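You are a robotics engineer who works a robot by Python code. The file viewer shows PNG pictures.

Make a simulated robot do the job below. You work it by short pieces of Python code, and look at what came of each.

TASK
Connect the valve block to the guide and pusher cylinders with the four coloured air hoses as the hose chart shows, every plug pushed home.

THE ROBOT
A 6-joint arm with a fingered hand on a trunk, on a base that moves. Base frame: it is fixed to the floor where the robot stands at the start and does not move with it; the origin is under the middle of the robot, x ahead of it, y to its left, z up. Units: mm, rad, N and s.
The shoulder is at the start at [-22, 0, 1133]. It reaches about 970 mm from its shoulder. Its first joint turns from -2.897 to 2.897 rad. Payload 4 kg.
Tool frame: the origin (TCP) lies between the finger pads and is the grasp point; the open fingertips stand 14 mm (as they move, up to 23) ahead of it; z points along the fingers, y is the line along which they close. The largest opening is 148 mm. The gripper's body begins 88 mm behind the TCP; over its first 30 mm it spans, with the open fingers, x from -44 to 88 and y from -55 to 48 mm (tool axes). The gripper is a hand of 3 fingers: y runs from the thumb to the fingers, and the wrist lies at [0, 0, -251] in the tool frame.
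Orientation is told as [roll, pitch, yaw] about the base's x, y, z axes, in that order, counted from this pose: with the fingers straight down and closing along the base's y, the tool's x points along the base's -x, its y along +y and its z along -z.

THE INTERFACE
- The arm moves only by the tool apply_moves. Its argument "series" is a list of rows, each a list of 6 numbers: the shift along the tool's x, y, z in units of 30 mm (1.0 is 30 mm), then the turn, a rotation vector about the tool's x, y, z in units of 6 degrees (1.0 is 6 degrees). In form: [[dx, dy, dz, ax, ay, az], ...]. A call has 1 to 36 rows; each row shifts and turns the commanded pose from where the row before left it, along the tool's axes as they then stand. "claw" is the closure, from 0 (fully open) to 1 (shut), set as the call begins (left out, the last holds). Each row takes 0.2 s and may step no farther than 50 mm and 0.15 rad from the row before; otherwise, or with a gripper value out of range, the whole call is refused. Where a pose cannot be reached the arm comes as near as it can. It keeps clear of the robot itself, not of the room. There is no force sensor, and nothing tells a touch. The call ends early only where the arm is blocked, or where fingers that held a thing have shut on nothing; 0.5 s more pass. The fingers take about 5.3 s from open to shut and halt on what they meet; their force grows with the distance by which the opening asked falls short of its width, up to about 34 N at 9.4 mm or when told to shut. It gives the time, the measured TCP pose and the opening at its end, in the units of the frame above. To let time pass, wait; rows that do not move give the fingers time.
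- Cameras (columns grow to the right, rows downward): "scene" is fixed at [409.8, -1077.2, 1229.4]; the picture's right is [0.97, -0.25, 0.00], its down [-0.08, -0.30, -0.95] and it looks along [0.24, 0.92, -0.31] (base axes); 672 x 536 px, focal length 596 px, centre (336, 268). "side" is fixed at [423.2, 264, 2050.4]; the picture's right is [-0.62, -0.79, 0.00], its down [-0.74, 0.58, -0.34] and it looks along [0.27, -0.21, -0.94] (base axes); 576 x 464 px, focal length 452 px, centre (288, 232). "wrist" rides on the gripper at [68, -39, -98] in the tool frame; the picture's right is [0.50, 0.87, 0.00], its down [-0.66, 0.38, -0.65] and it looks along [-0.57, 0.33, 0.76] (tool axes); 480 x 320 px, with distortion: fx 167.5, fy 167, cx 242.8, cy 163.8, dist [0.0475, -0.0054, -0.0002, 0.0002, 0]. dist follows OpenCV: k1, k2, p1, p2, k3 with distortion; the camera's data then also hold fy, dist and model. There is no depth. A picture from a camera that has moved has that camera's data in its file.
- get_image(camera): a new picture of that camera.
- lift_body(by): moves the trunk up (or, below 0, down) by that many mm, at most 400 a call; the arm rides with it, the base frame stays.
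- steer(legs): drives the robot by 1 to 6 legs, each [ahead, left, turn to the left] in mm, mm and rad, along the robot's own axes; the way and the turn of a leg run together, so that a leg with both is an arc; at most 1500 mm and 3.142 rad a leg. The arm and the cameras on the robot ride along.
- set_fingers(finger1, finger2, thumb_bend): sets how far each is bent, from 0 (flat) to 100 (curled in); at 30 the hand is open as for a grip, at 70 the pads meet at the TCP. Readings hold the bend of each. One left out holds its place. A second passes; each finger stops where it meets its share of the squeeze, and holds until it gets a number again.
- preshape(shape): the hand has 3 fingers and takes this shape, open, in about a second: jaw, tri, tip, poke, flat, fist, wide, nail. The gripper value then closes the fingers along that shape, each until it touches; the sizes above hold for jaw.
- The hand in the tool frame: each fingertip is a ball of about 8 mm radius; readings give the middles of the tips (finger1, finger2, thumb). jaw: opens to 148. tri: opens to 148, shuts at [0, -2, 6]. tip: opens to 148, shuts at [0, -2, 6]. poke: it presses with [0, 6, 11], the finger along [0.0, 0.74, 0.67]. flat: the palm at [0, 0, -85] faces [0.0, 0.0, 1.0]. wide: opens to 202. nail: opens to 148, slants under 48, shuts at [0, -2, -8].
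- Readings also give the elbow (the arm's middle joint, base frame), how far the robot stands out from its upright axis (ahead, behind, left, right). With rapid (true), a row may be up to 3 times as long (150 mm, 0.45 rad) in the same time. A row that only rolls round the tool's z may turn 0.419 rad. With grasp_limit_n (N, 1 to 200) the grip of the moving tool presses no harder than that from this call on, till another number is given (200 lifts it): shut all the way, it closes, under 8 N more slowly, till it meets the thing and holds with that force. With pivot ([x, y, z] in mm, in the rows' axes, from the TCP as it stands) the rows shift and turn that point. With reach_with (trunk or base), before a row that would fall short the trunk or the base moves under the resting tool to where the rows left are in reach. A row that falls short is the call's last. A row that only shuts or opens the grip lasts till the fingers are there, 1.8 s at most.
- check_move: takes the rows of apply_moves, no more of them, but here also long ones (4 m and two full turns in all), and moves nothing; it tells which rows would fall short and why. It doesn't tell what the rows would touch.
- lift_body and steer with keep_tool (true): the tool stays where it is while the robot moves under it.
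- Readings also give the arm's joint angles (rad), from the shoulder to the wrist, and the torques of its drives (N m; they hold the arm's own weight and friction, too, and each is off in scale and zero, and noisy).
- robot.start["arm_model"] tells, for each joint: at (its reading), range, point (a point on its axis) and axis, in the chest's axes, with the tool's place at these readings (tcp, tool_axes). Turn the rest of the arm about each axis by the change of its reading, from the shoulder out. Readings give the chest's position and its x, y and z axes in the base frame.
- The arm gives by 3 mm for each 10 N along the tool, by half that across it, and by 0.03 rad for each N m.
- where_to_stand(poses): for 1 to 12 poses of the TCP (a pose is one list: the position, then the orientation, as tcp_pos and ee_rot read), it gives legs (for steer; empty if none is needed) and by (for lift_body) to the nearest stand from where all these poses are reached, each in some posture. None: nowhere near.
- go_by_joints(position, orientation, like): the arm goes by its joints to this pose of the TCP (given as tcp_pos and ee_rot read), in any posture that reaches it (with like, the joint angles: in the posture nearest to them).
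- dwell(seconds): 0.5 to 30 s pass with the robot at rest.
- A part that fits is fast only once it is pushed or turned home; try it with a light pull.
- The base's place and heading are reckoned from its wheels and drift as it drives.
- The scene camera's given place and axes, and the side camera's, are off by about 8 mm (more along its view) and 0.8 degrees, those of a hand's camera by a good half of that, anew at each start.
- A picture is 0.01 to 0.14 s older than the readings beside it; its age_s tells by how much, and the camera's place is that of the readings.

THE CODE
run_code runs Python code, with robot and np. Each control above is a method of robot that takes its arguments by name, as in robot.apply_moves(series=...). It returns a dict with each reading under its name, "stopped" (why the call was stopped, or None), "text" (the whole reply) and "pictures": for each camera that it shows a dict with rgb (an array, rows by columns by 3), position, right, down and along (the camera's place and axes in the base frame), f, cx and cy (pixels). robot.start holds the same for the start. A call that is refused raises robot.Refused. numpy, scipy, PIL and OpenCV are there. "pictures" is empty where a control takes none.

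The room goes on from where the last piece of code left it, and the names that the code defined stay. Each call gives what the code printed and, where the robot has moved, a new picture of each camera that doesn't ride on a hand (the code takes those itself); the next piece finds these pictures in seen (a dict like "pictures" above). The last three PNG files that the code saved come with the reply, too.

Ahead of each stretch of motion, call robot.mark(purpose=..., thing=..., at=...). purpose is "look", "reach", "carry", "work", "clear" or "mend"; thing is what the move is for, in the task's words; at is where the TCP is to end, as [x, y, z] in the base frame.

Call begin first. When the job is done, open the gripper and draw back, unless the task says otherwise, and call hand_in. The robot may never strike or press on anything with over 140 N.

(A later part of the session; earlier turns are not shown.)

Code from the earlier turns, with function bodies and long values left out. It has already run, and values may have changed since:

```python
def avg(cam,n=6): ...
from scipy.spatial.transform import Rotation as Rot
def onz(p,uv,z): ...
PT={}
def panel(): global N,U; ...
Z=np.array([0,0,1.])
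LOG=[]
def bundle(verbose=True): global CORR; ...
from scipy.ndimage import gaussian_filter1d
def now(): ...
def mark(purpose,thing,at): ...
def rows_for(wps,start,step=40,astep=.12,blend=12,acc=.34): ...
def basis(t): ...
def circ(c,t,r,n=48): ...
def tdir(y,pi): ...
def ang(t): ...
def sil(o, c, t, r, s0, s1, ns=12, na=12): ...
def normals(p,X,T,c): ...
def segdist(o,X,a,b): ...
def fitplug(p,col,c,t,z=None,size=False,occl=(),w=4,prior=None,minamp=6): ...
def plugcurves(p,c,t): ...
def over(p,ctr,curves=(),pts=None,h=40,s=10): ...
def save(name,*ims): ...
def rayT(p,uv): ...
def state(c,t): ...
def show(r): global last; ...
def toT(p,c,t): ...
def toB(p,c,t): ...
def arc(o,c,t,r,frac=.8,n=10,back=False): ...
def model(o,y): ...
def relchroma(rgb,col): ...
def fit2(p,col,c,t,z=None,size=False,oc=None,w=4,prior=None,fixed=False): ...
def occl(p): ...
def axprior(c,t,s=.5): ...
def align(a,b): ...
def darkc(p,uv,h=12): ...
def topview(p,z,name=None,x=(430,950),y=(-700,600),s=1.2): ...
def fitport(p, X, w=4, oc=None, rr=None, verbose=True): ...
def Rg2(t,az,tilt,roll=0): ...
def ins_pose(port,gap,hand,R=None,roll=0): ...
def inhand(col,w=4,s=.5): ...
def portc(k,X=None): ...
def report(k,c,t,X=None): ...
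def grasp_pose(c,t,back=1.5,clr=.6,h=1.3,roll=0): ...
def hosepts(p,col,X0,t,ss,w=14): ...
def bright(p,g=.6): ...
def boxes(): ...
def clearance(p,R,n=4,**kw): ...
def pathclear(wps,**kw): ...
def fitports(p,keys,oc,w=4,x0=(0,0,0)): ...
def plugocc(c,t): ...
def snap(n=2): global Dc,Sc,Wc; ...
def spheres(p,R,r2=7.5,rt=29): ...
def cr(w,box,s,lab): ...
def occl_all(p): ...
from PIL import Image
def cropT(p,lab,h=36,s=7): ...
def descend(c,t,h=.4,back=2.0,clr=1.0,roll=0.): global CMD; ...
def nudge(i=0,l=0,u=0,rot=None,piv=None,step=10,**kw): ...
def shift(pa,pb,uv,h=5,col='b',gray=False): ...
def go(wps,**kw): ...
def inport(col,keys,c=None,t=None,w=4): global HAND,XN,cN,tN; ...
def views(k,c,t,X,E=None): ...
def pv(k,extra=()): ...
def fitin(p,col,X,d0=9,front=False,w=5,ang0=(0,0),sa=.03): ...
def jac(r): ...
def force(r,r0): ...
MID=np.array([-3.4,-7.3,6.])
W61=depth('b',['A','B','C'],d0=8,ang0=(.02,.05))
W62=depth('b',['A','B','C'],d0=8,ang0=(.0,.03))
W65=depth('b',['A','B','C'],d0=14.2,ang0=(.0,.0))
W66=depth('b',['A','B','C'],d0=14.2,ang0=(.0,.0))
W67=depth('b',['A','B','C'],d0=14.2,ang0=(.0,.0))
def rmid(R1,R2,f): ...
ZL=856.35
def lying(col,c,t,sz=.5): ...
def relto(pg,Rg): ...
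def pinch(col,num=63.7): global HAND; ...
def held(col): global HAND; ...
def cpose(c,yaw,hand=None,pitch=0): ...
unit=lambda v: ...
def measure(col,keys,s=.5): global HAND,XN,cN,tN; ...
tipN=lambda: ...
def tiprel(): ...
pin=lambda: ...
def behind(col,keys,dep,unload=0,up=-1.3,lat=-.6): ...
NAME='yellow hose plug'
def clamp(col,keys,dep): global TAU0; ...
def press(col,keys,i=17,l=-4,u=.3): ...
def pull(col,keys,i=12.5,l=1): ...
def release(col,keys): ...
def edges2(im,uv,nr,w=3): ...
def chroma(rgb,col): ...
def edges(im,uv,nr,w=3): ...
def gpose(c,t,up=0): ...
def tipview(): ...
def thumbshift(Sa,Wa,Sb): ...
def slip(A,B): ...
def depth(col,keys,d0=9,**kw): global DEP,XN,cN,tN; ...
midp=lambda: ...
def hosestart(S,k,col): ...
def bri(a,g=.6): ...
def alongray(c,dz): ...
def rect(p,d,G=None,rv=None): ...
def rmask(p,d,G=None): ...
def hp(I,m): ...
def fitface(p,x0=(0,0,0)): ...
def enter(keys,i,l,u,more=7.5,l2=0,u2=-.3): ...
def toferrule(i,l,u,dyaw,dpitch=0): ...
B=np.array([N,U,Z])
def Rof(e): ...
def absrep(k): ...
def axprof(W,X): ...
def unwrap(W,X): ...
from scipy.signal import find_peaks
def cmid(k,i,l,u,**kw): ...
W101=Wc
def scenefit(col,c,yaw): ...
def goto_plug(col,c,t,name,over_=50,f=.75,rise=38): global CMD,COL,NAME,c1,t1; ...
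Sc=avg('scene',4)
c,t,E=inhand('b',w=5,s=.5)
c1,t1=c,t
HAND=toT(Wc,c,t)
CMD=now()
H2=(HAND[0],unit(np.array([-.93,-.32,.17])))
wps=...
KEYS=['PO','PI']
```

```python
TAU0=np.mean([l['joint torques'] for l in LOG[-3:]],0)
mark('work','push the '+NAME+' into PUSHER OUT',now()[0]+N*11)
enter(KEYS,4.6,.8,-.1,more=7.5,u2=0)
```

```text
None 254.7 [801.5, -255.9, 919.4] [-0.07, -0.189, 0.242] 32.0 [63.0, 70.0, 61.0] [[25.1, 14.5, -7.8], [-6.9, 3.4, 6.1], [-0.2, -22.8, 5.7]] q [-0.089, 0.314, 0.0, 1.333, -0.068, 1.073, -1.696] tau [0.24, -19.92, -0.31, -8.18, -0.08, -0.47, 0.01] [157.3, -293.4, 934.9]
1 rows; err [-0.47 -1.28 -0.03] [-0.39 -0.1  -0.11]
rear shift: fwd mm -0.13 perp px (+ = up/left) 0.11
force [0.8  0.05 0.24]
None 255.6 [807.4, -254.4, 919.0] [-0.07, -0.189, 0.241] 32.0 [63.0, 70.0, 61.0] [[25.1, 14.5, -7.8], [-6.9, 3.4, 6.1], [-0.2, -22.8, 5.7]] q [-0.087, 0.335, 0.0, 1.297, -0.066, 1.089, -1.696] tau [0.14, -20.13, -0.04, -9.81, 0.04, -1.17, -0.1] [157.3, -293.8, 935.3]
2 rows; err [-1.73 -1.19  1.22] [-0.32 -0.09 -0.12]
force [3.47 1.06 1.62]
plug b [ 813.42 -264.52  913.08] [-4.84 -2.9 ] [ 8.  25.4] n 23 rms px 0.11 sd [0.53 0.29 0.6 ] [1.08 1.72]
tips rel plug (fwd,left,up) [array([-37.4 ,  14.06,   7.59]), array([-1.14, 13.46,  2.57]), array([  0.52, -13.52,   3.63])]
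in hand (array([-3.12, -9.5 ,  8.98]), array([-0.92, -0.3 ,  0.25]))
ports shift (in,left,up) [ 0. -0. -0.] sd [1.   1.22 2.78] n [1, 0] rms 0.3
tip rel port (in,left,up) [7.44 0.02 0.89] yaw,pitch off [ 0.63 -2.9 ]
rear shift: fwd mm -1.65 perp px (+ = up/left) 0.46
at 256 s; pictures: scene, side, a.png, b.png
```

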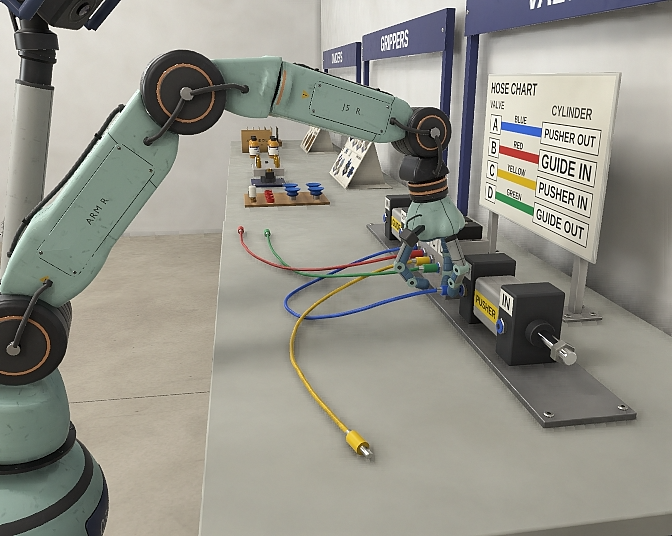

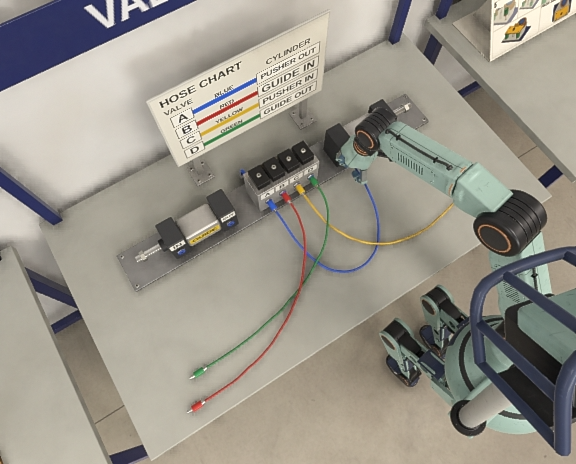

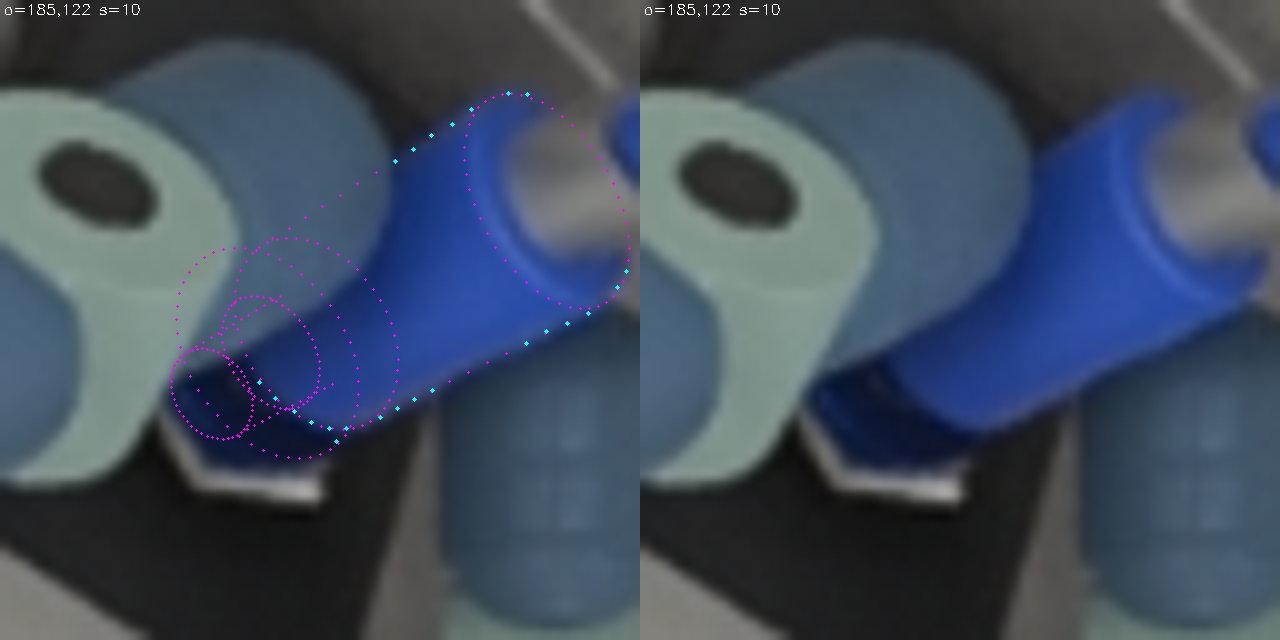

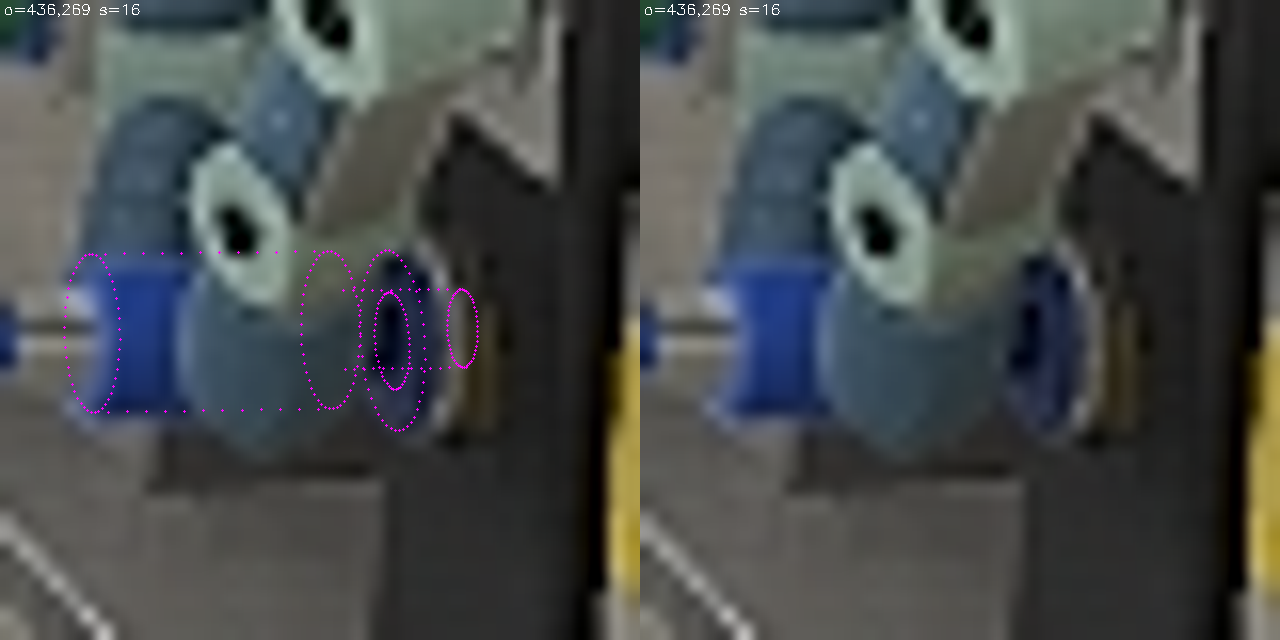

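```python
W105=Wc
mark('reach',NAME+', ferrule behind the sleeve',now()[0]-N*18)
show(robot.set_fingers(finger2=67.5,thumb_bend=59.5))
depth('b',KEYS,d0=7,front=False,w=4); absrep('PO'); print(hosestart(Sc,'PO','b'))
```

```text
None 256.4 [808.1, -255.7, 919.3] [-0.07, -0.189, 0.242] 37.4 [63.0, 67.0, 59.0] [[25.1, 14.5, -7.8], [-12.9, 6.9, 6.3], [-0.6, -29.1, 6.1]] q [-0.087, 0.335, 0.0, 1.295, -0.066, 1.087, -1.698] tau [0.24, -20.17, -0.37, -7.68, -0.06, -0.24, -0.01] [157.7, -293.7, 935.4]
ports shift (in,left,up) [ 0.37 -0.42  1.78] sd [0.97 0.53 0.85] n [9, 0] rms 0.1
depth 8.83 +- 0.32 yaw,pitch [-0.99  4.75] off [ 0.22 -0.09] n [9, 12, 0, 8] rms 0.21
tips rel port [array([-12.84,  20.41,   2.43]), array([-12.83, -17.63,   2.89])] force [-0.23 -0.09  0.1 ] mid [-17.19   3.9    1.96] ferrule [-36.92   0.93  -3.53]
abs mid [-16.82   3.48   3.73] abs ferrule [-36.55   0.51  -1.75] cmd mid [-18.84   3.3    3.8 ]
(np.float64(-40.2), np.float64(-39.8))
at 256 s; pictures: scene, side, a.png
```

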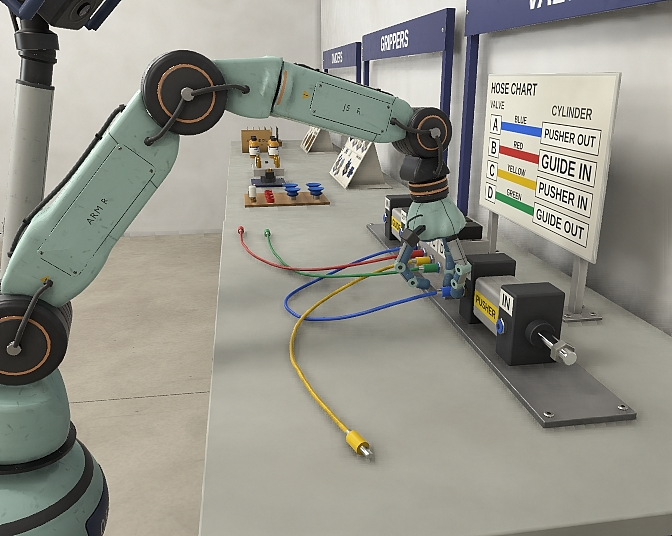

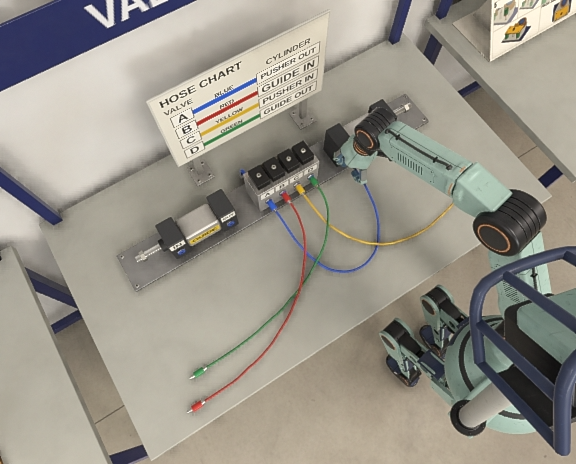

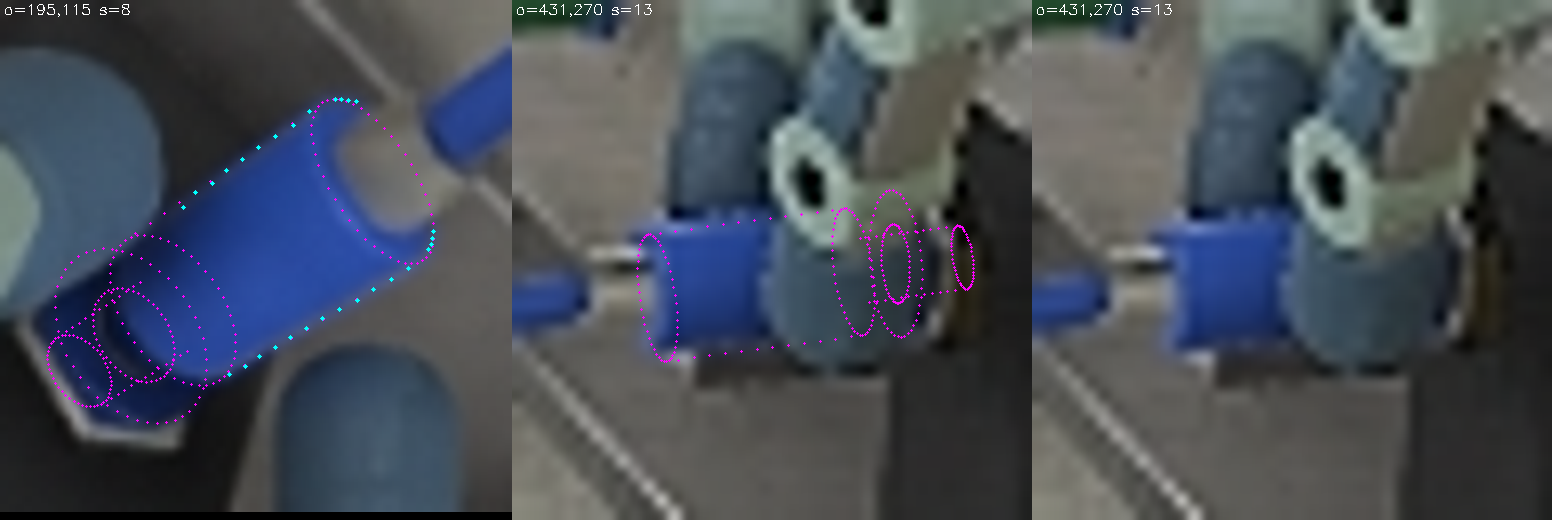

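```python
def eul(R): return Rot.from_matrix(R@np.diag([-1,1,-1.])).as_euler('xyz')
def toferrule(k,i,l,u,rot=(-.069,-.212,.255)):
    p,R=CMD; Rn=Rof(rot)@Rof(last['ee_rot']).T@R; m0=p+R@MID; m1=PT[k]+i*N+l*U+u*Z; d=B@(m1-m0)
    Ra=rmid(R,Rn,.7); return go([(m0+B.T@(d*[.7,.4,.7])-Ra@MID,Ra),(m1-Rn@MID,Rn)],step=20,blend=2)
toferrule('PO',-35.8,0,-.8)
depth('b',KEYS,d0=7,front=False,w=4); absrep('PO'); print(hosestart(Sc,'PO','b'))
save('b.png',cropT(Wc,'now'),cropT(W61,'W61'))
```

```text
None 257.5 [791.4, -255.8, 914.3] [-0.065, -0.211, 0.258] 37.1 [63.0, 67.0, 59.0] [[25.1, 14.5, -7.8], [-12.9, 6.9, 6.3], [-0.6, -29.1, 6.1]] q [-0.082, 0.276, 0.0, 1.41, -0.052, 1.011, -1.721] tau [0.91, -18.25, -0.31, -8.18, -0.02, -0.17, -0.02] [157.6, -293.7, 935.4]
3 rows; err [ 0.6   0.24 -2.04] [-0.06 -0.    0.18]
ports shift (in,left,up) [ 0.01 -0.54 -0.22] sd [1.   1.19 2.79] n [1, 0] rms 0.0
depth 8.24 +- 0.48 yaw,pitch [-1.32  4.9 ] off [ 0.07 -0.14] n [10, 12, 0, 8] rms 0.15
tips rel port [array([-31.17,  17.44,  -1.83]), array([-30.51, -20.6 ,  -1.9 ])] force [ 0.24 -0.15 -0.44] mid [-35.22   0.86  -2.61] ferrule [-37.5    1.03  -3.71]
abs mid [-35.21   0.32  -2.83] abs ferrule [-37.49   0.48  -3.93] cmd mid [-35.8  -0.   -0.8]
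(np.float64(-40.4), np.float64(-41.0))
at 257 s; pictures: scene, side, a.png, b.png
```

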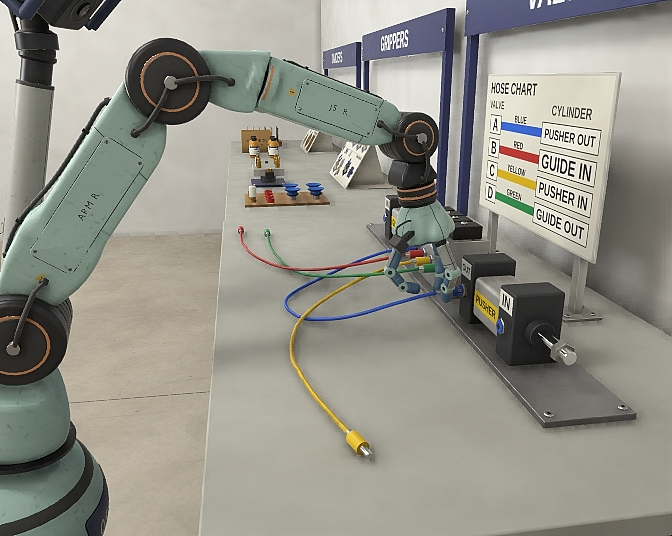

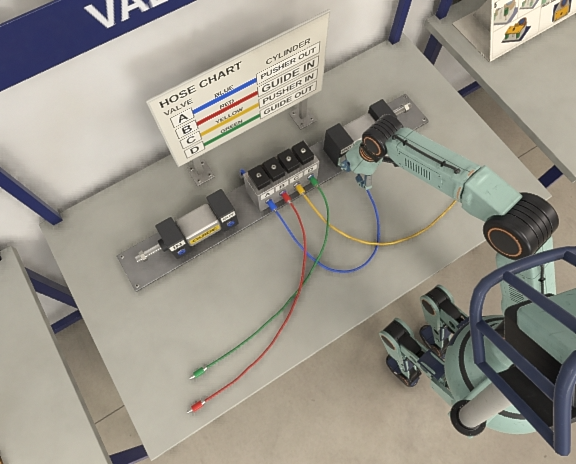

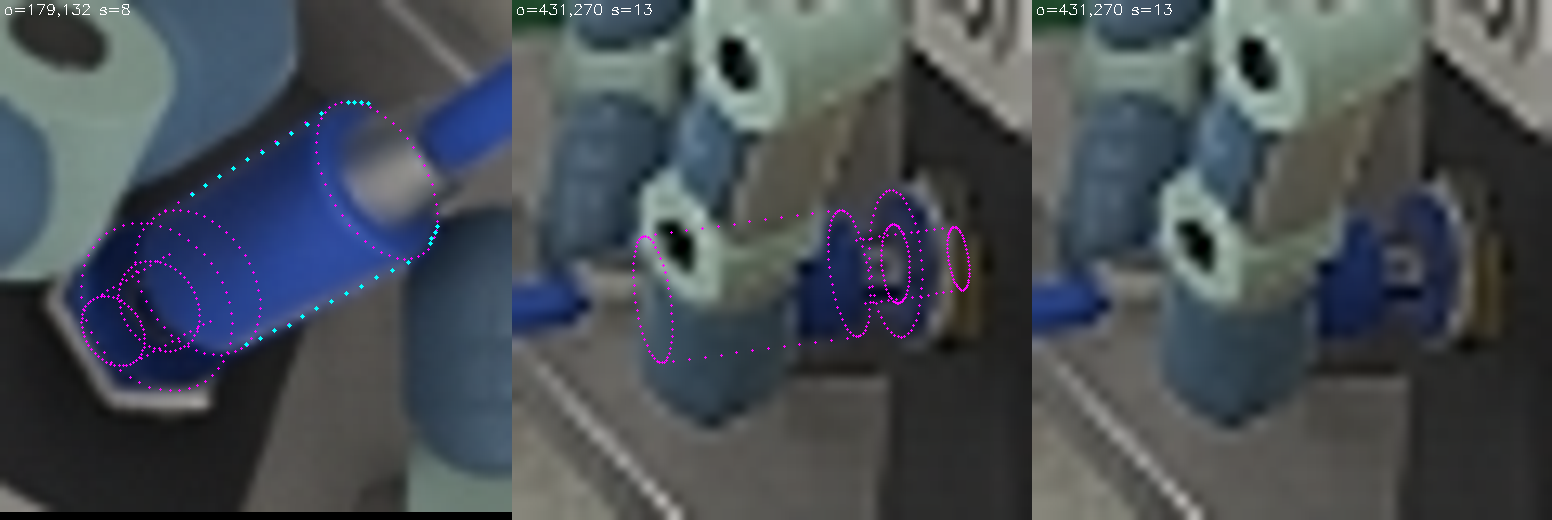

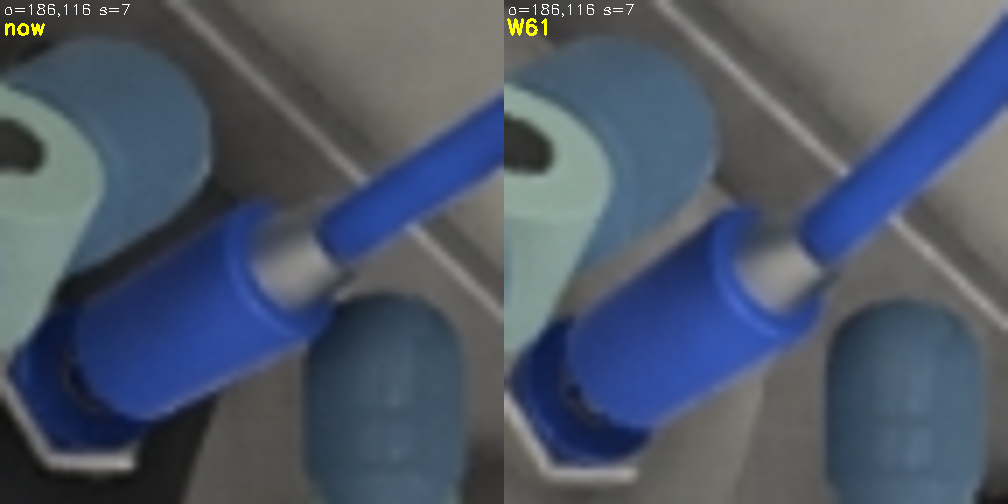

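```python
W106=Wc
print(clamp('b',KEYS,7.5)); absrep('PO'); save('b.png',cropT(Wc,'now'),cropT(W62,'W62'))
```

```text
None 258.7 [791.2, -257.8, 915.2] [-0.065, -0.209, 0.256] 26.3 [63.0, 71.0, 67.0] [[25.1, 14.5, -7.8], [-6.0, 5.1, 4.1], [-0.5, -14.6, 5.6]] q [-0.08, 0.276, 0.0, 1.412, -0.052, 1.012, -1.719] tau [-0.86, -19.13, -0.39, -9.07, 0.3, -0.79, -0.05] [157.3, -294.0, 935.4]
force [2.04 2.21 0.58] d 20.508291006322295
ports shift (in,left,up) [-0.    0.16  0.06] sd [1.   1.19 2.78] n [1, 0] rms 0.0
depth 6.44 +- 10.07 yaw,pitch [0.25 0.19] off [0.34 0.21] n [0, 12, 0, 0] rms 0.1
tips rel port [array([-37.72,  11.95,  -0.4 ]), array([-35.95,  -8.44,  -1.72])] force [2.04 2.21 0.58] mid [-35.61  -0.58  -1.98] ferrule [-39.46   0.16   0.07]
True
abs mid [-35.61  -0.43  -1.92] abs ferrule [-39.46   0.31   0.13] cmd mid [-35.8  -0.   -0.8]
at 259 s; pictures: scene, side, a.png, b.png
```

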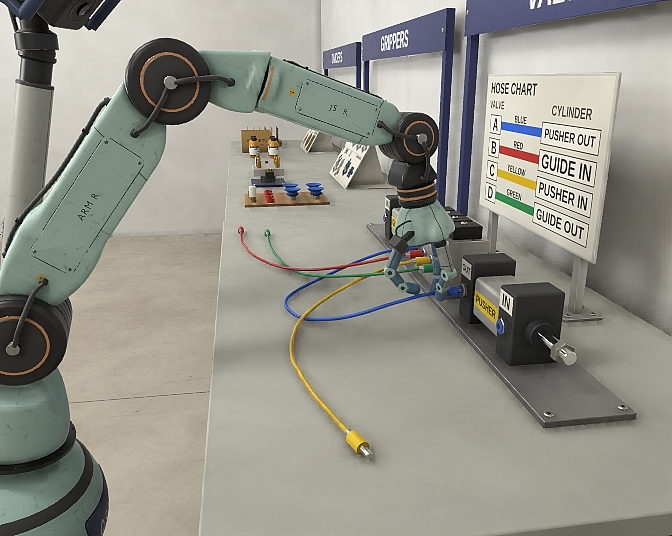

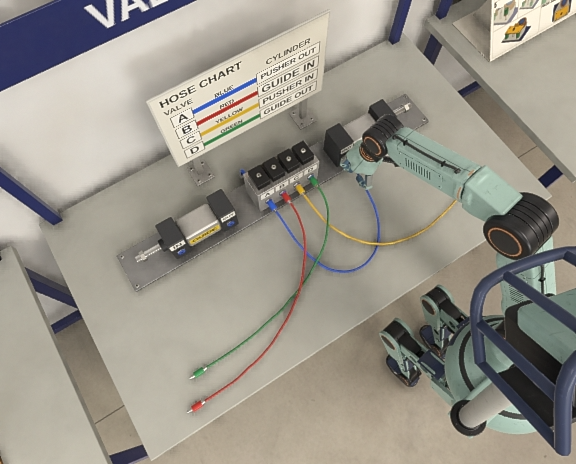

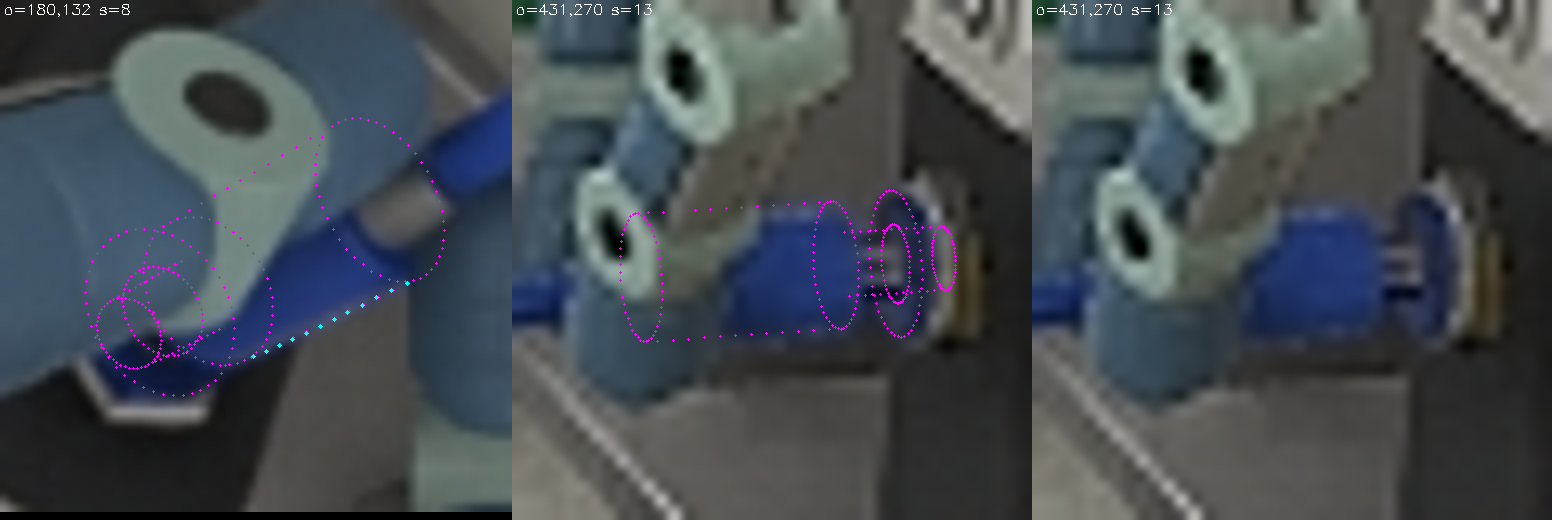

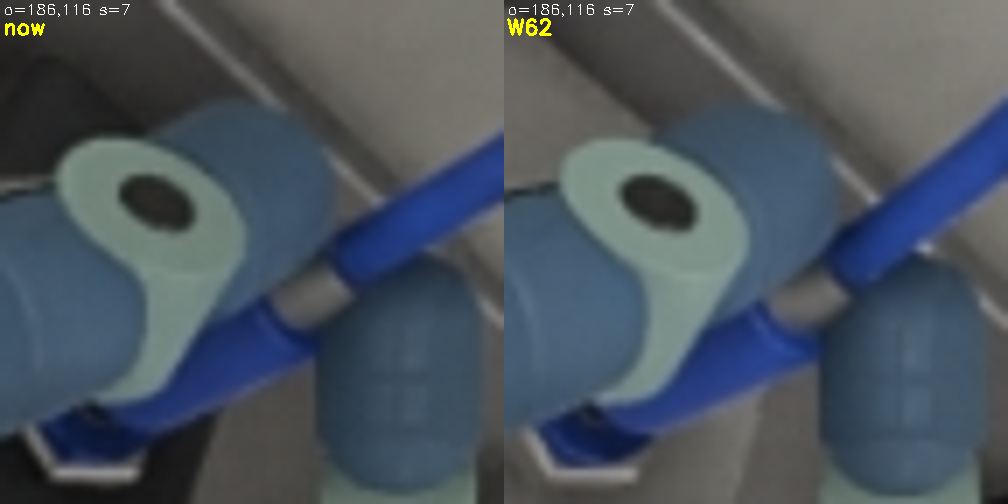

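```python
mark('work','push the '+NAME+' home',now()[0]+N*8)
p,R=CMD; go([(p+N*7-U*2+Z*.5,R),(p+N*16.3-U*3.3+Z*.5,R)],step=6,blend=2)
depth('b',KEYS,d0=14,front=False,w=3); absrep('PO'); save('b.png',cropT(Wc,'now'),cropT(W65,'W65'))
```

```text
None 260.0 [800.6, -263.3, 915.5] [-0.064, -0.203, 0.252] 23.2 [63.0, 70.0, 67.0] [[25.1, 14.5, -7.8], [-4.7, 8.5, 5.4], [-0.3, -11.0, 4.2]] q [-0.066, 0.311, 0.0, 1.353, -0.045, 1.044, -1.735] tau [-0.88, -19.51, -0.24, -15.11, -0.13, -4.78, -0.14] [155.6, -292.8, 935.6]
5 rows; err [-6.13 -1.92 -0.5 ] [-0.14  0.52 -0.18]
ports shift (in,left,up) [0. 0. 0.] sd [1. 3. 3.] n [0, 0] rms nan
depth 14.09 +- 10.00 yaw,pitch [0.31 0.25] off [0.31 0.22] n [0, 8, 0, 0] rms 0.16
tips rel port [array([-29.58,   9.5 ,  -1.  ]), array([-27.5 , -10.36,   0.53])] force [18.38  3.4   2.16] mid [-25.48  -5.83  -0.84] ferrule [-31.81   0.1    0.05]
abs mid [-25.48  -5.83  -0.84] abs ferrule [-31.81   0.1    0.05] cmd mid [-19.5  -3.3  -0.3]
at 260 s; pictures: scene, side, a.png, b.png
```

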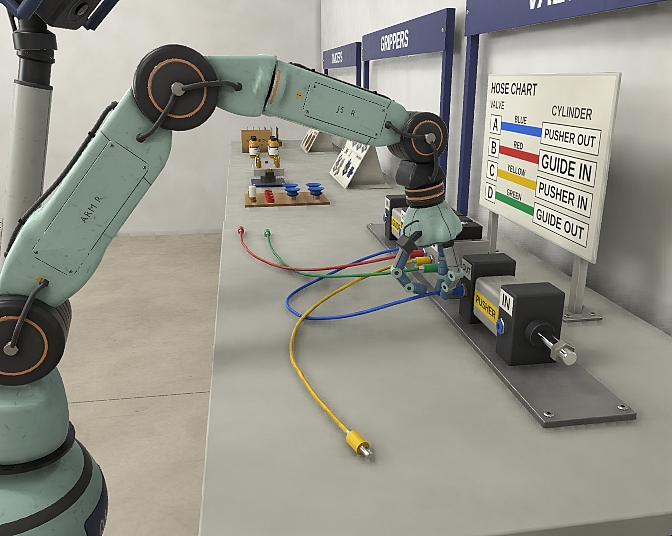

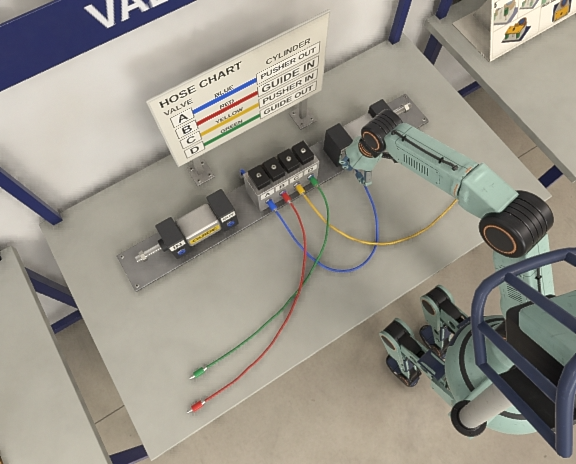

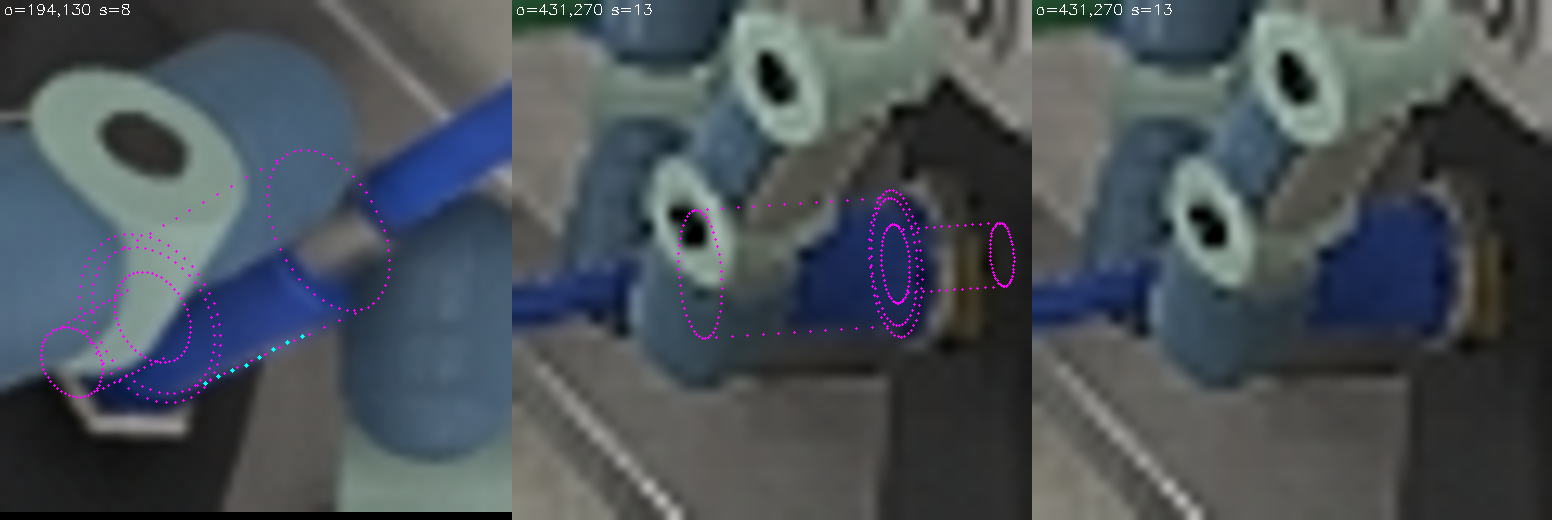

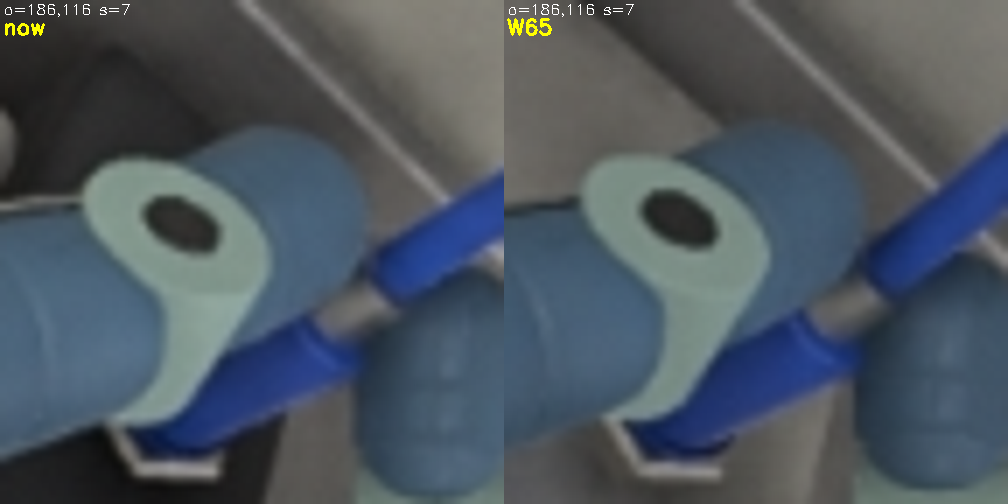

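```python
def seatcheck(k,refs):
    L=list(refs)+[(Wc,k)]
    Image.fromarray(np.vstack([unwrap(W,PT[k]) for W,k in L])).save('b.png')
    for W,k in L:
        s,pr,a=axprof(W,PT[k]); lum=gaussian_filter1d(pr.mean(1),4); pk,_=find_peaks(lum,prominence=1); print(k,round(a,1),'peaks',s[pk].round(1))
mark('work','light pull on the '+NAME,now()[0]-N*5)
nudge(-13.3,.8,0,step=14); f=force(last,TAU0); print(f); snap(); save('c.png',cropT(Wc,'now'),cropT(W66,'W66'))
if f[0]<-1.8:
    mark('clear',NAME,now()[0]+Z*25)
    show(robot.set_fingers(finger2=67.5,thumb_bend=57)); depth('b',KEYS,d0=14,front=False,w=3); print(hosestart(Sc,'PO','b')); seatcheck('PO',[(W67,'A'),(W101,'B')]); W107=Wc
```

```text
None 261.1 [794.9, -260.6, 914.4] [-0.065, -0.212, 0.259] 24.4 [63.0, 69.0, 66.0] [[25.1, 14.5, -7.8], [-7.9, 5.7, 6.3], [0.1, -13.1, 5.3]] q [-0.073, 0.281, 0.0, 1.401, -0.049, 1.014, -1.73] tau [-0.64, -18.26, -0.18, -5.84, 0.37, 0.84, 0.0] [157.9, -293.5, 936.3]
3 rows; err [ 1.37 -1.18 -1.27] [-0.14 -0.11  0.11]
[-4.26  1.2  -1.8 ]
None 262.4 [794.0, -259.9, 913.9] [-0.065, -0.21, 0.257] 40.8 [63.0, 67.0, 57.0] [[25.1, 14.5, -7.8], [-12.1, 8.6, 6.2], [0.3, -33.1, 5.4]] q [-0.073, 0.279, 0.0, 1.405, -0.049, 1.014, -1.73] tau [-0.03, -18.83, -0.08, -7.72, -0.05, -0.24, 0.0] [157.5, -293.5, 936.3]
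ports shift (in,left,up) [0. 0. 0.] sd [1. 3. 3.] n [0, 0] rms nan
depth 15.36 +- 0.55 yaw,pitch [ 2.12 -0.41] off [0.26 1.02] n [12, 12, 0, 6] rms 0.19
tips rel port [array([-30.18,  14.28,   1.05]), array([-27.95, -29.17,   2.03])] force [ 0.24  0.24 -0.69] mid [-32.95  -3.63   0.49] ferrule [-30.51  -1.16   1.29]
(np.float64(-33.2), np.float64(-33.0))
A 42.0 peaks [-27.   4.]
B 42.7 peaks [-25.1   6.1]
PO 42.6 peaks [-23.    8.5]
at 262 s; pictures: scene, side, c.png, a.png, b.png
```

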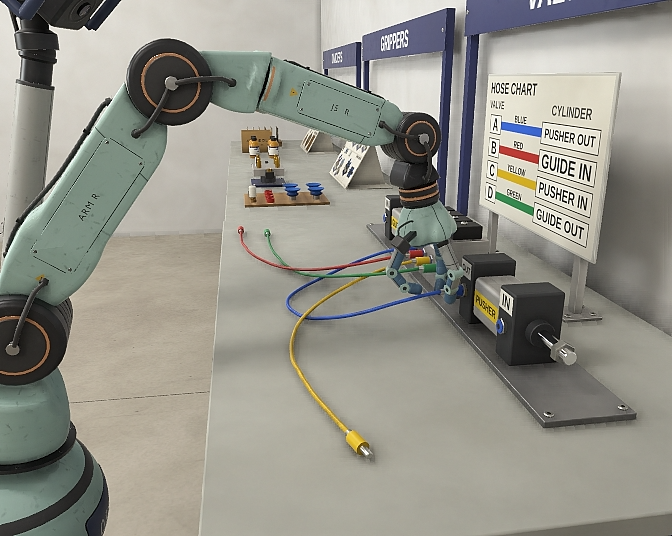

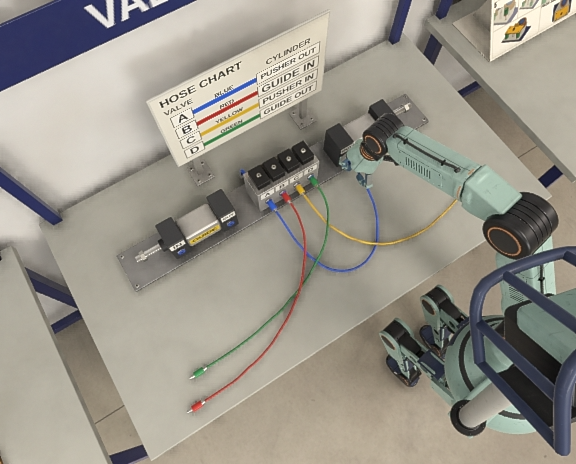

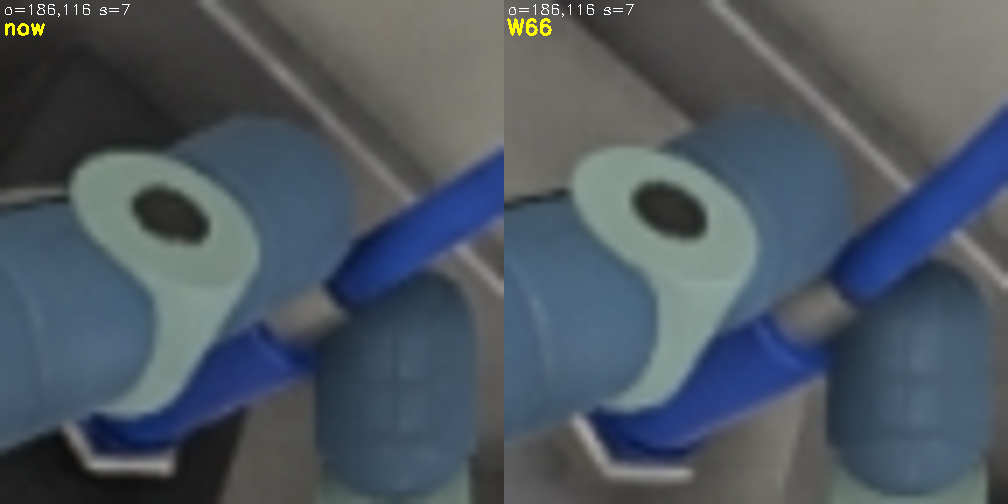

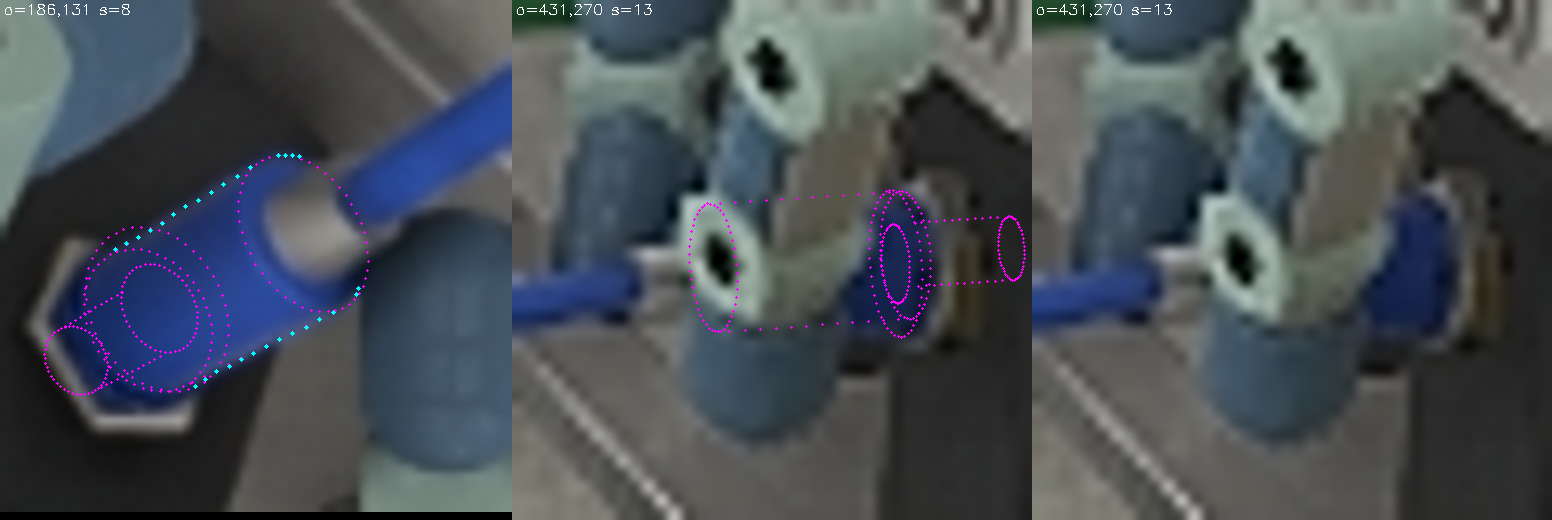

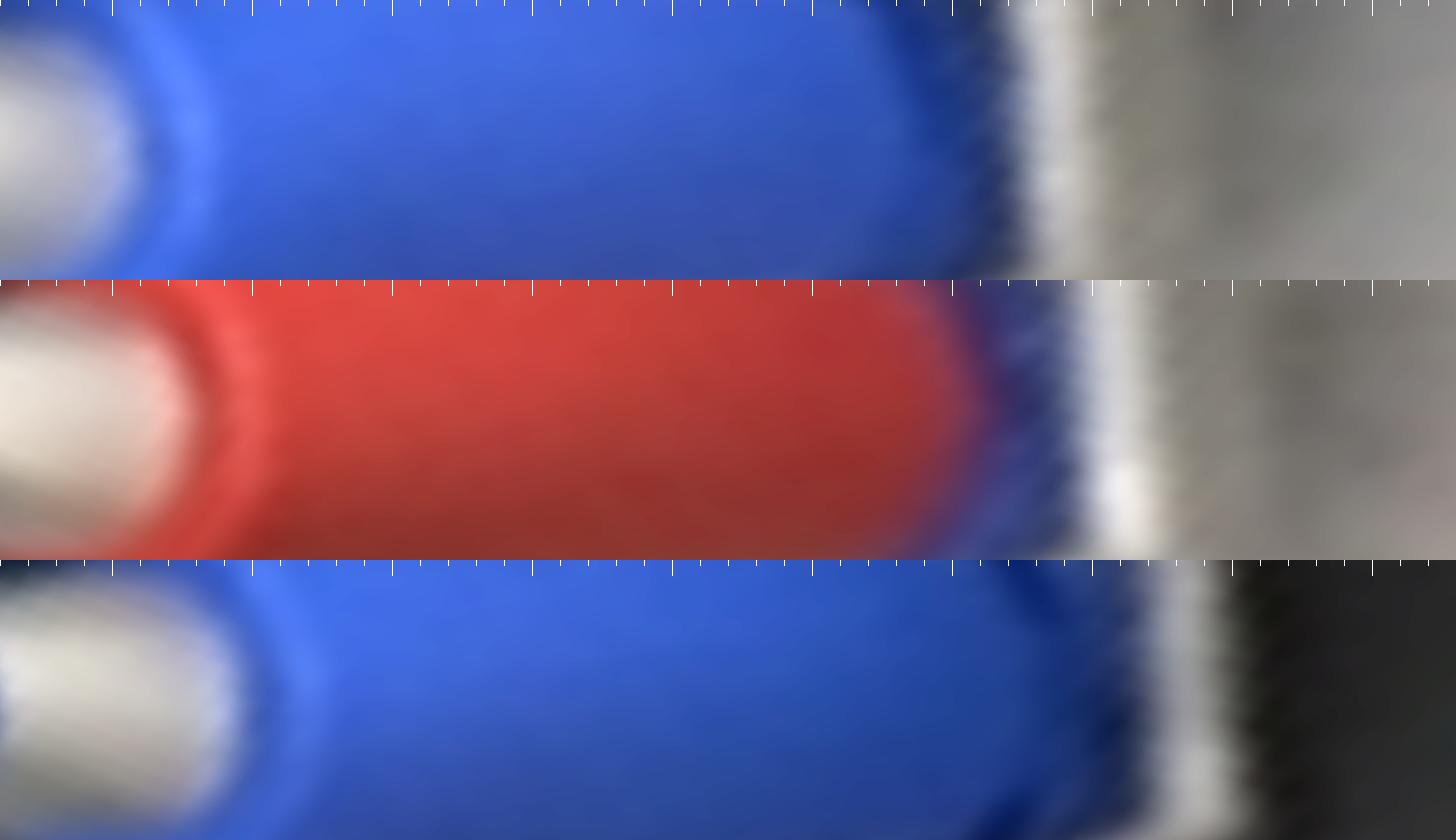

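```python
Sc=avg('scene',4); Dc=avg('side',3)
c0=onz(Sc,np.array([357,442.]),ZL); h0=onz(Sc,np.array([335,419.]),ZL-2); yaw=np.degrees(np.arctan2(*(c0-h0)[1::-1])); print(c0,yaw)
cy,ty,E2=scenefit('y',c0,yaw)
save('a.png',over(Sc,cy,plugcurves(Sc,cy,ty),E2,h=28,s=9)); topview(Dc,ZL,'b.png',x=(430,950),y=(-700,600),s=1.2)
CMD=now(); p,R=CMD; ph,Rh=gpose(cy,ty,17)
wps=[(p+Z*38-N*6+U*3,R),(ph*.75+p*.25+Z*50,rmid(R,Rh,.8)),(ph,Rh)]
print(pathclear(wps,rt=33,r2=14)); rows=rows_for(wps,CMD,step=45,astep=.14,blend=10); print(len(rows),robot.check_move(series=rows)['text'])
```

```text
[ 572.64 -552.64  856.35] -78.47243436211949
plug y [ 572.87 -554.23  856.35] [-78.02   0.02] [ 8.  25.4] n 42 rms px 0.3 sd [0.1  0.22 0.05] [0.78 0.12]
plug y [ 572.87 -554.22  856.35] [-77.98   0.02] [ 8.  25.4] n 42 rms px 0.3 sd [0.1  0.22 0.05] [0.78 0.12]
(18.6, 'F2dip', 'PO')
13 every row is in reach
fingertips at the last pose, as now bent (base frame): [[585.0, -511.0, 879.0], [596.0, -550.0, 875.0], [554.0, -557.0, 875.0]]
at 262 s; pictures: scene, side, a.png, b.png
```

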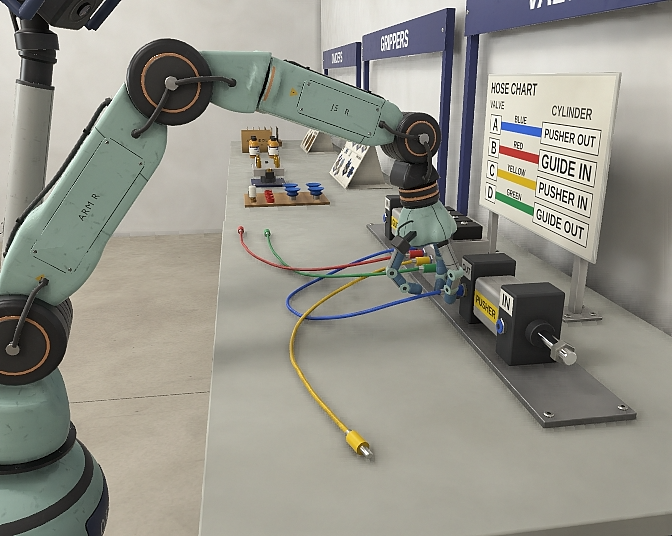

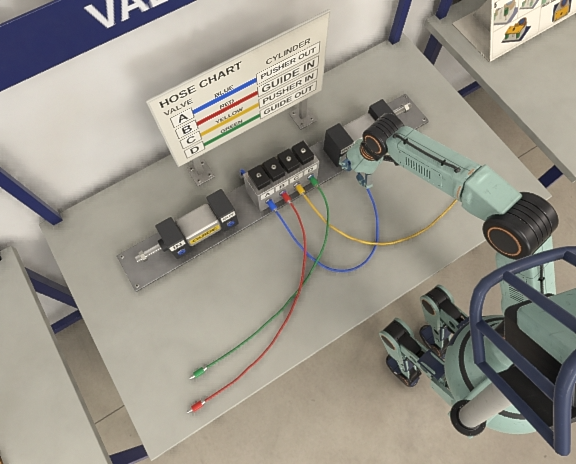

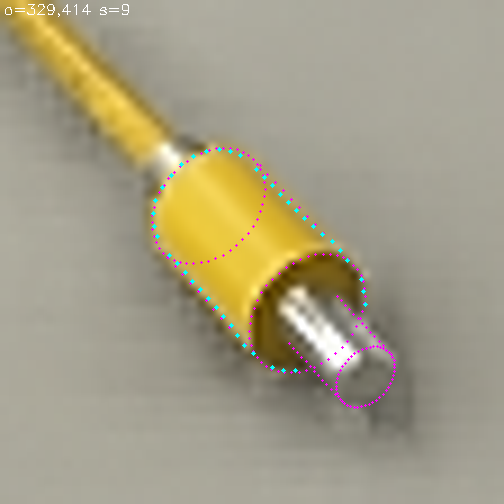

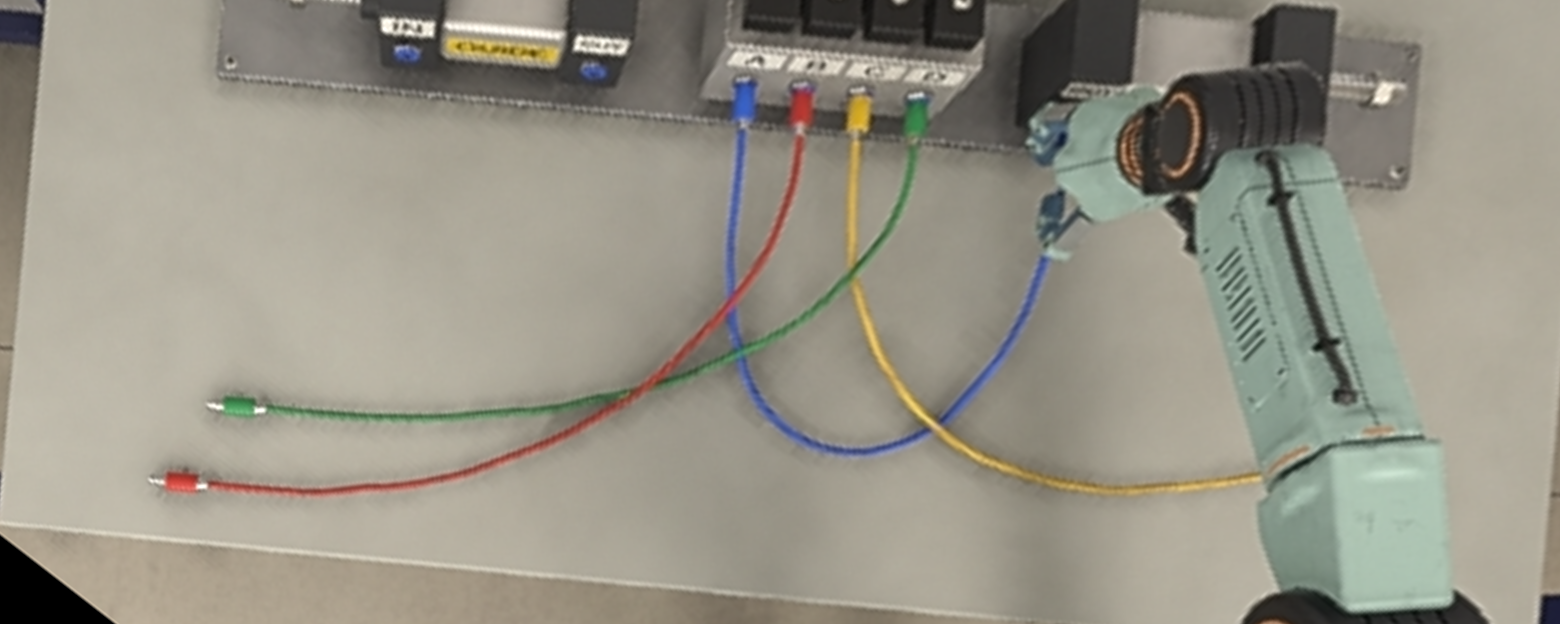

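```python
EXTRA=[]
goto_plug('y',cy+[.5,-1.5,0],ty,'yellow hose plug'); tipview(); print(c1-cy); W108=Wc
```

```text
(18.6, 'F2dip', 'PO')
None 265.4 [584.9, -542.7, 879.2] [-0.048, -0.269, -1.095] 41.2 [63.0, 67.0, 56.0] [[25.1, 14.5, -7.8], [-11.6, 7.5, 7.3], [0.4, -33.5, 5.7]] q [0.515, 0.012, 0.0, 1.963, -0.119, 0.778, -0.883] tau [0.93, -12.5, -0.14, -7.43, -0.21, -0.1, 0.03] [157.5, -293.5, 936.3]
13 rows; err [ 2.53  0.15 -0.63] [ 0.37 -0.18  0.1 ]
None 266.3 [585.0, -542.5, 879.5] [-0.052, -0.271, -1.094] 41.2 [63.0, 70.0, 56.0] [[25.1, 14.5, -7.8], [-6.6, 3.2, 6.2], [0.4, -33.5, 5.7]] q [0.513, 0.012, 0.0, 1.963, -0.122, 0.78, -0.881] tau [1.39, -12.75, -0.28, -7.07, -0.15, -0.16, -0.02] [157.5, -293.5, 936.3]
plug y [ 575.27 -558.25  855.46] [-77.95   0.01] [ 8.  25.4] n 36 rms px 0.18 sd [0.3  0.48 0.49] [0.46 0.12]
plug y [ 575.04 -557.91  855.83] [-78.08   0.01] [ 8.  25.4] n 36 rms px 0.18 sd [0.26 0.4  0.42] [0.47 0.11]
tips rel plug (fwd,left,up) [array([-41.14,  20.63,  24.85]), array([-5.04, 18.16, 20.43]), array([ -2.38, -19.11,  20.98])]
in tool free [ -1.45 -14.46  27.35] fused (array([ -1.15, -14.54,  26.89]), array([-0.93, -0.25,  0.27]))
[ 2.17 -3.69 -0.52]
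at 266 s; pictures: scene, side, a.png, b.png
```

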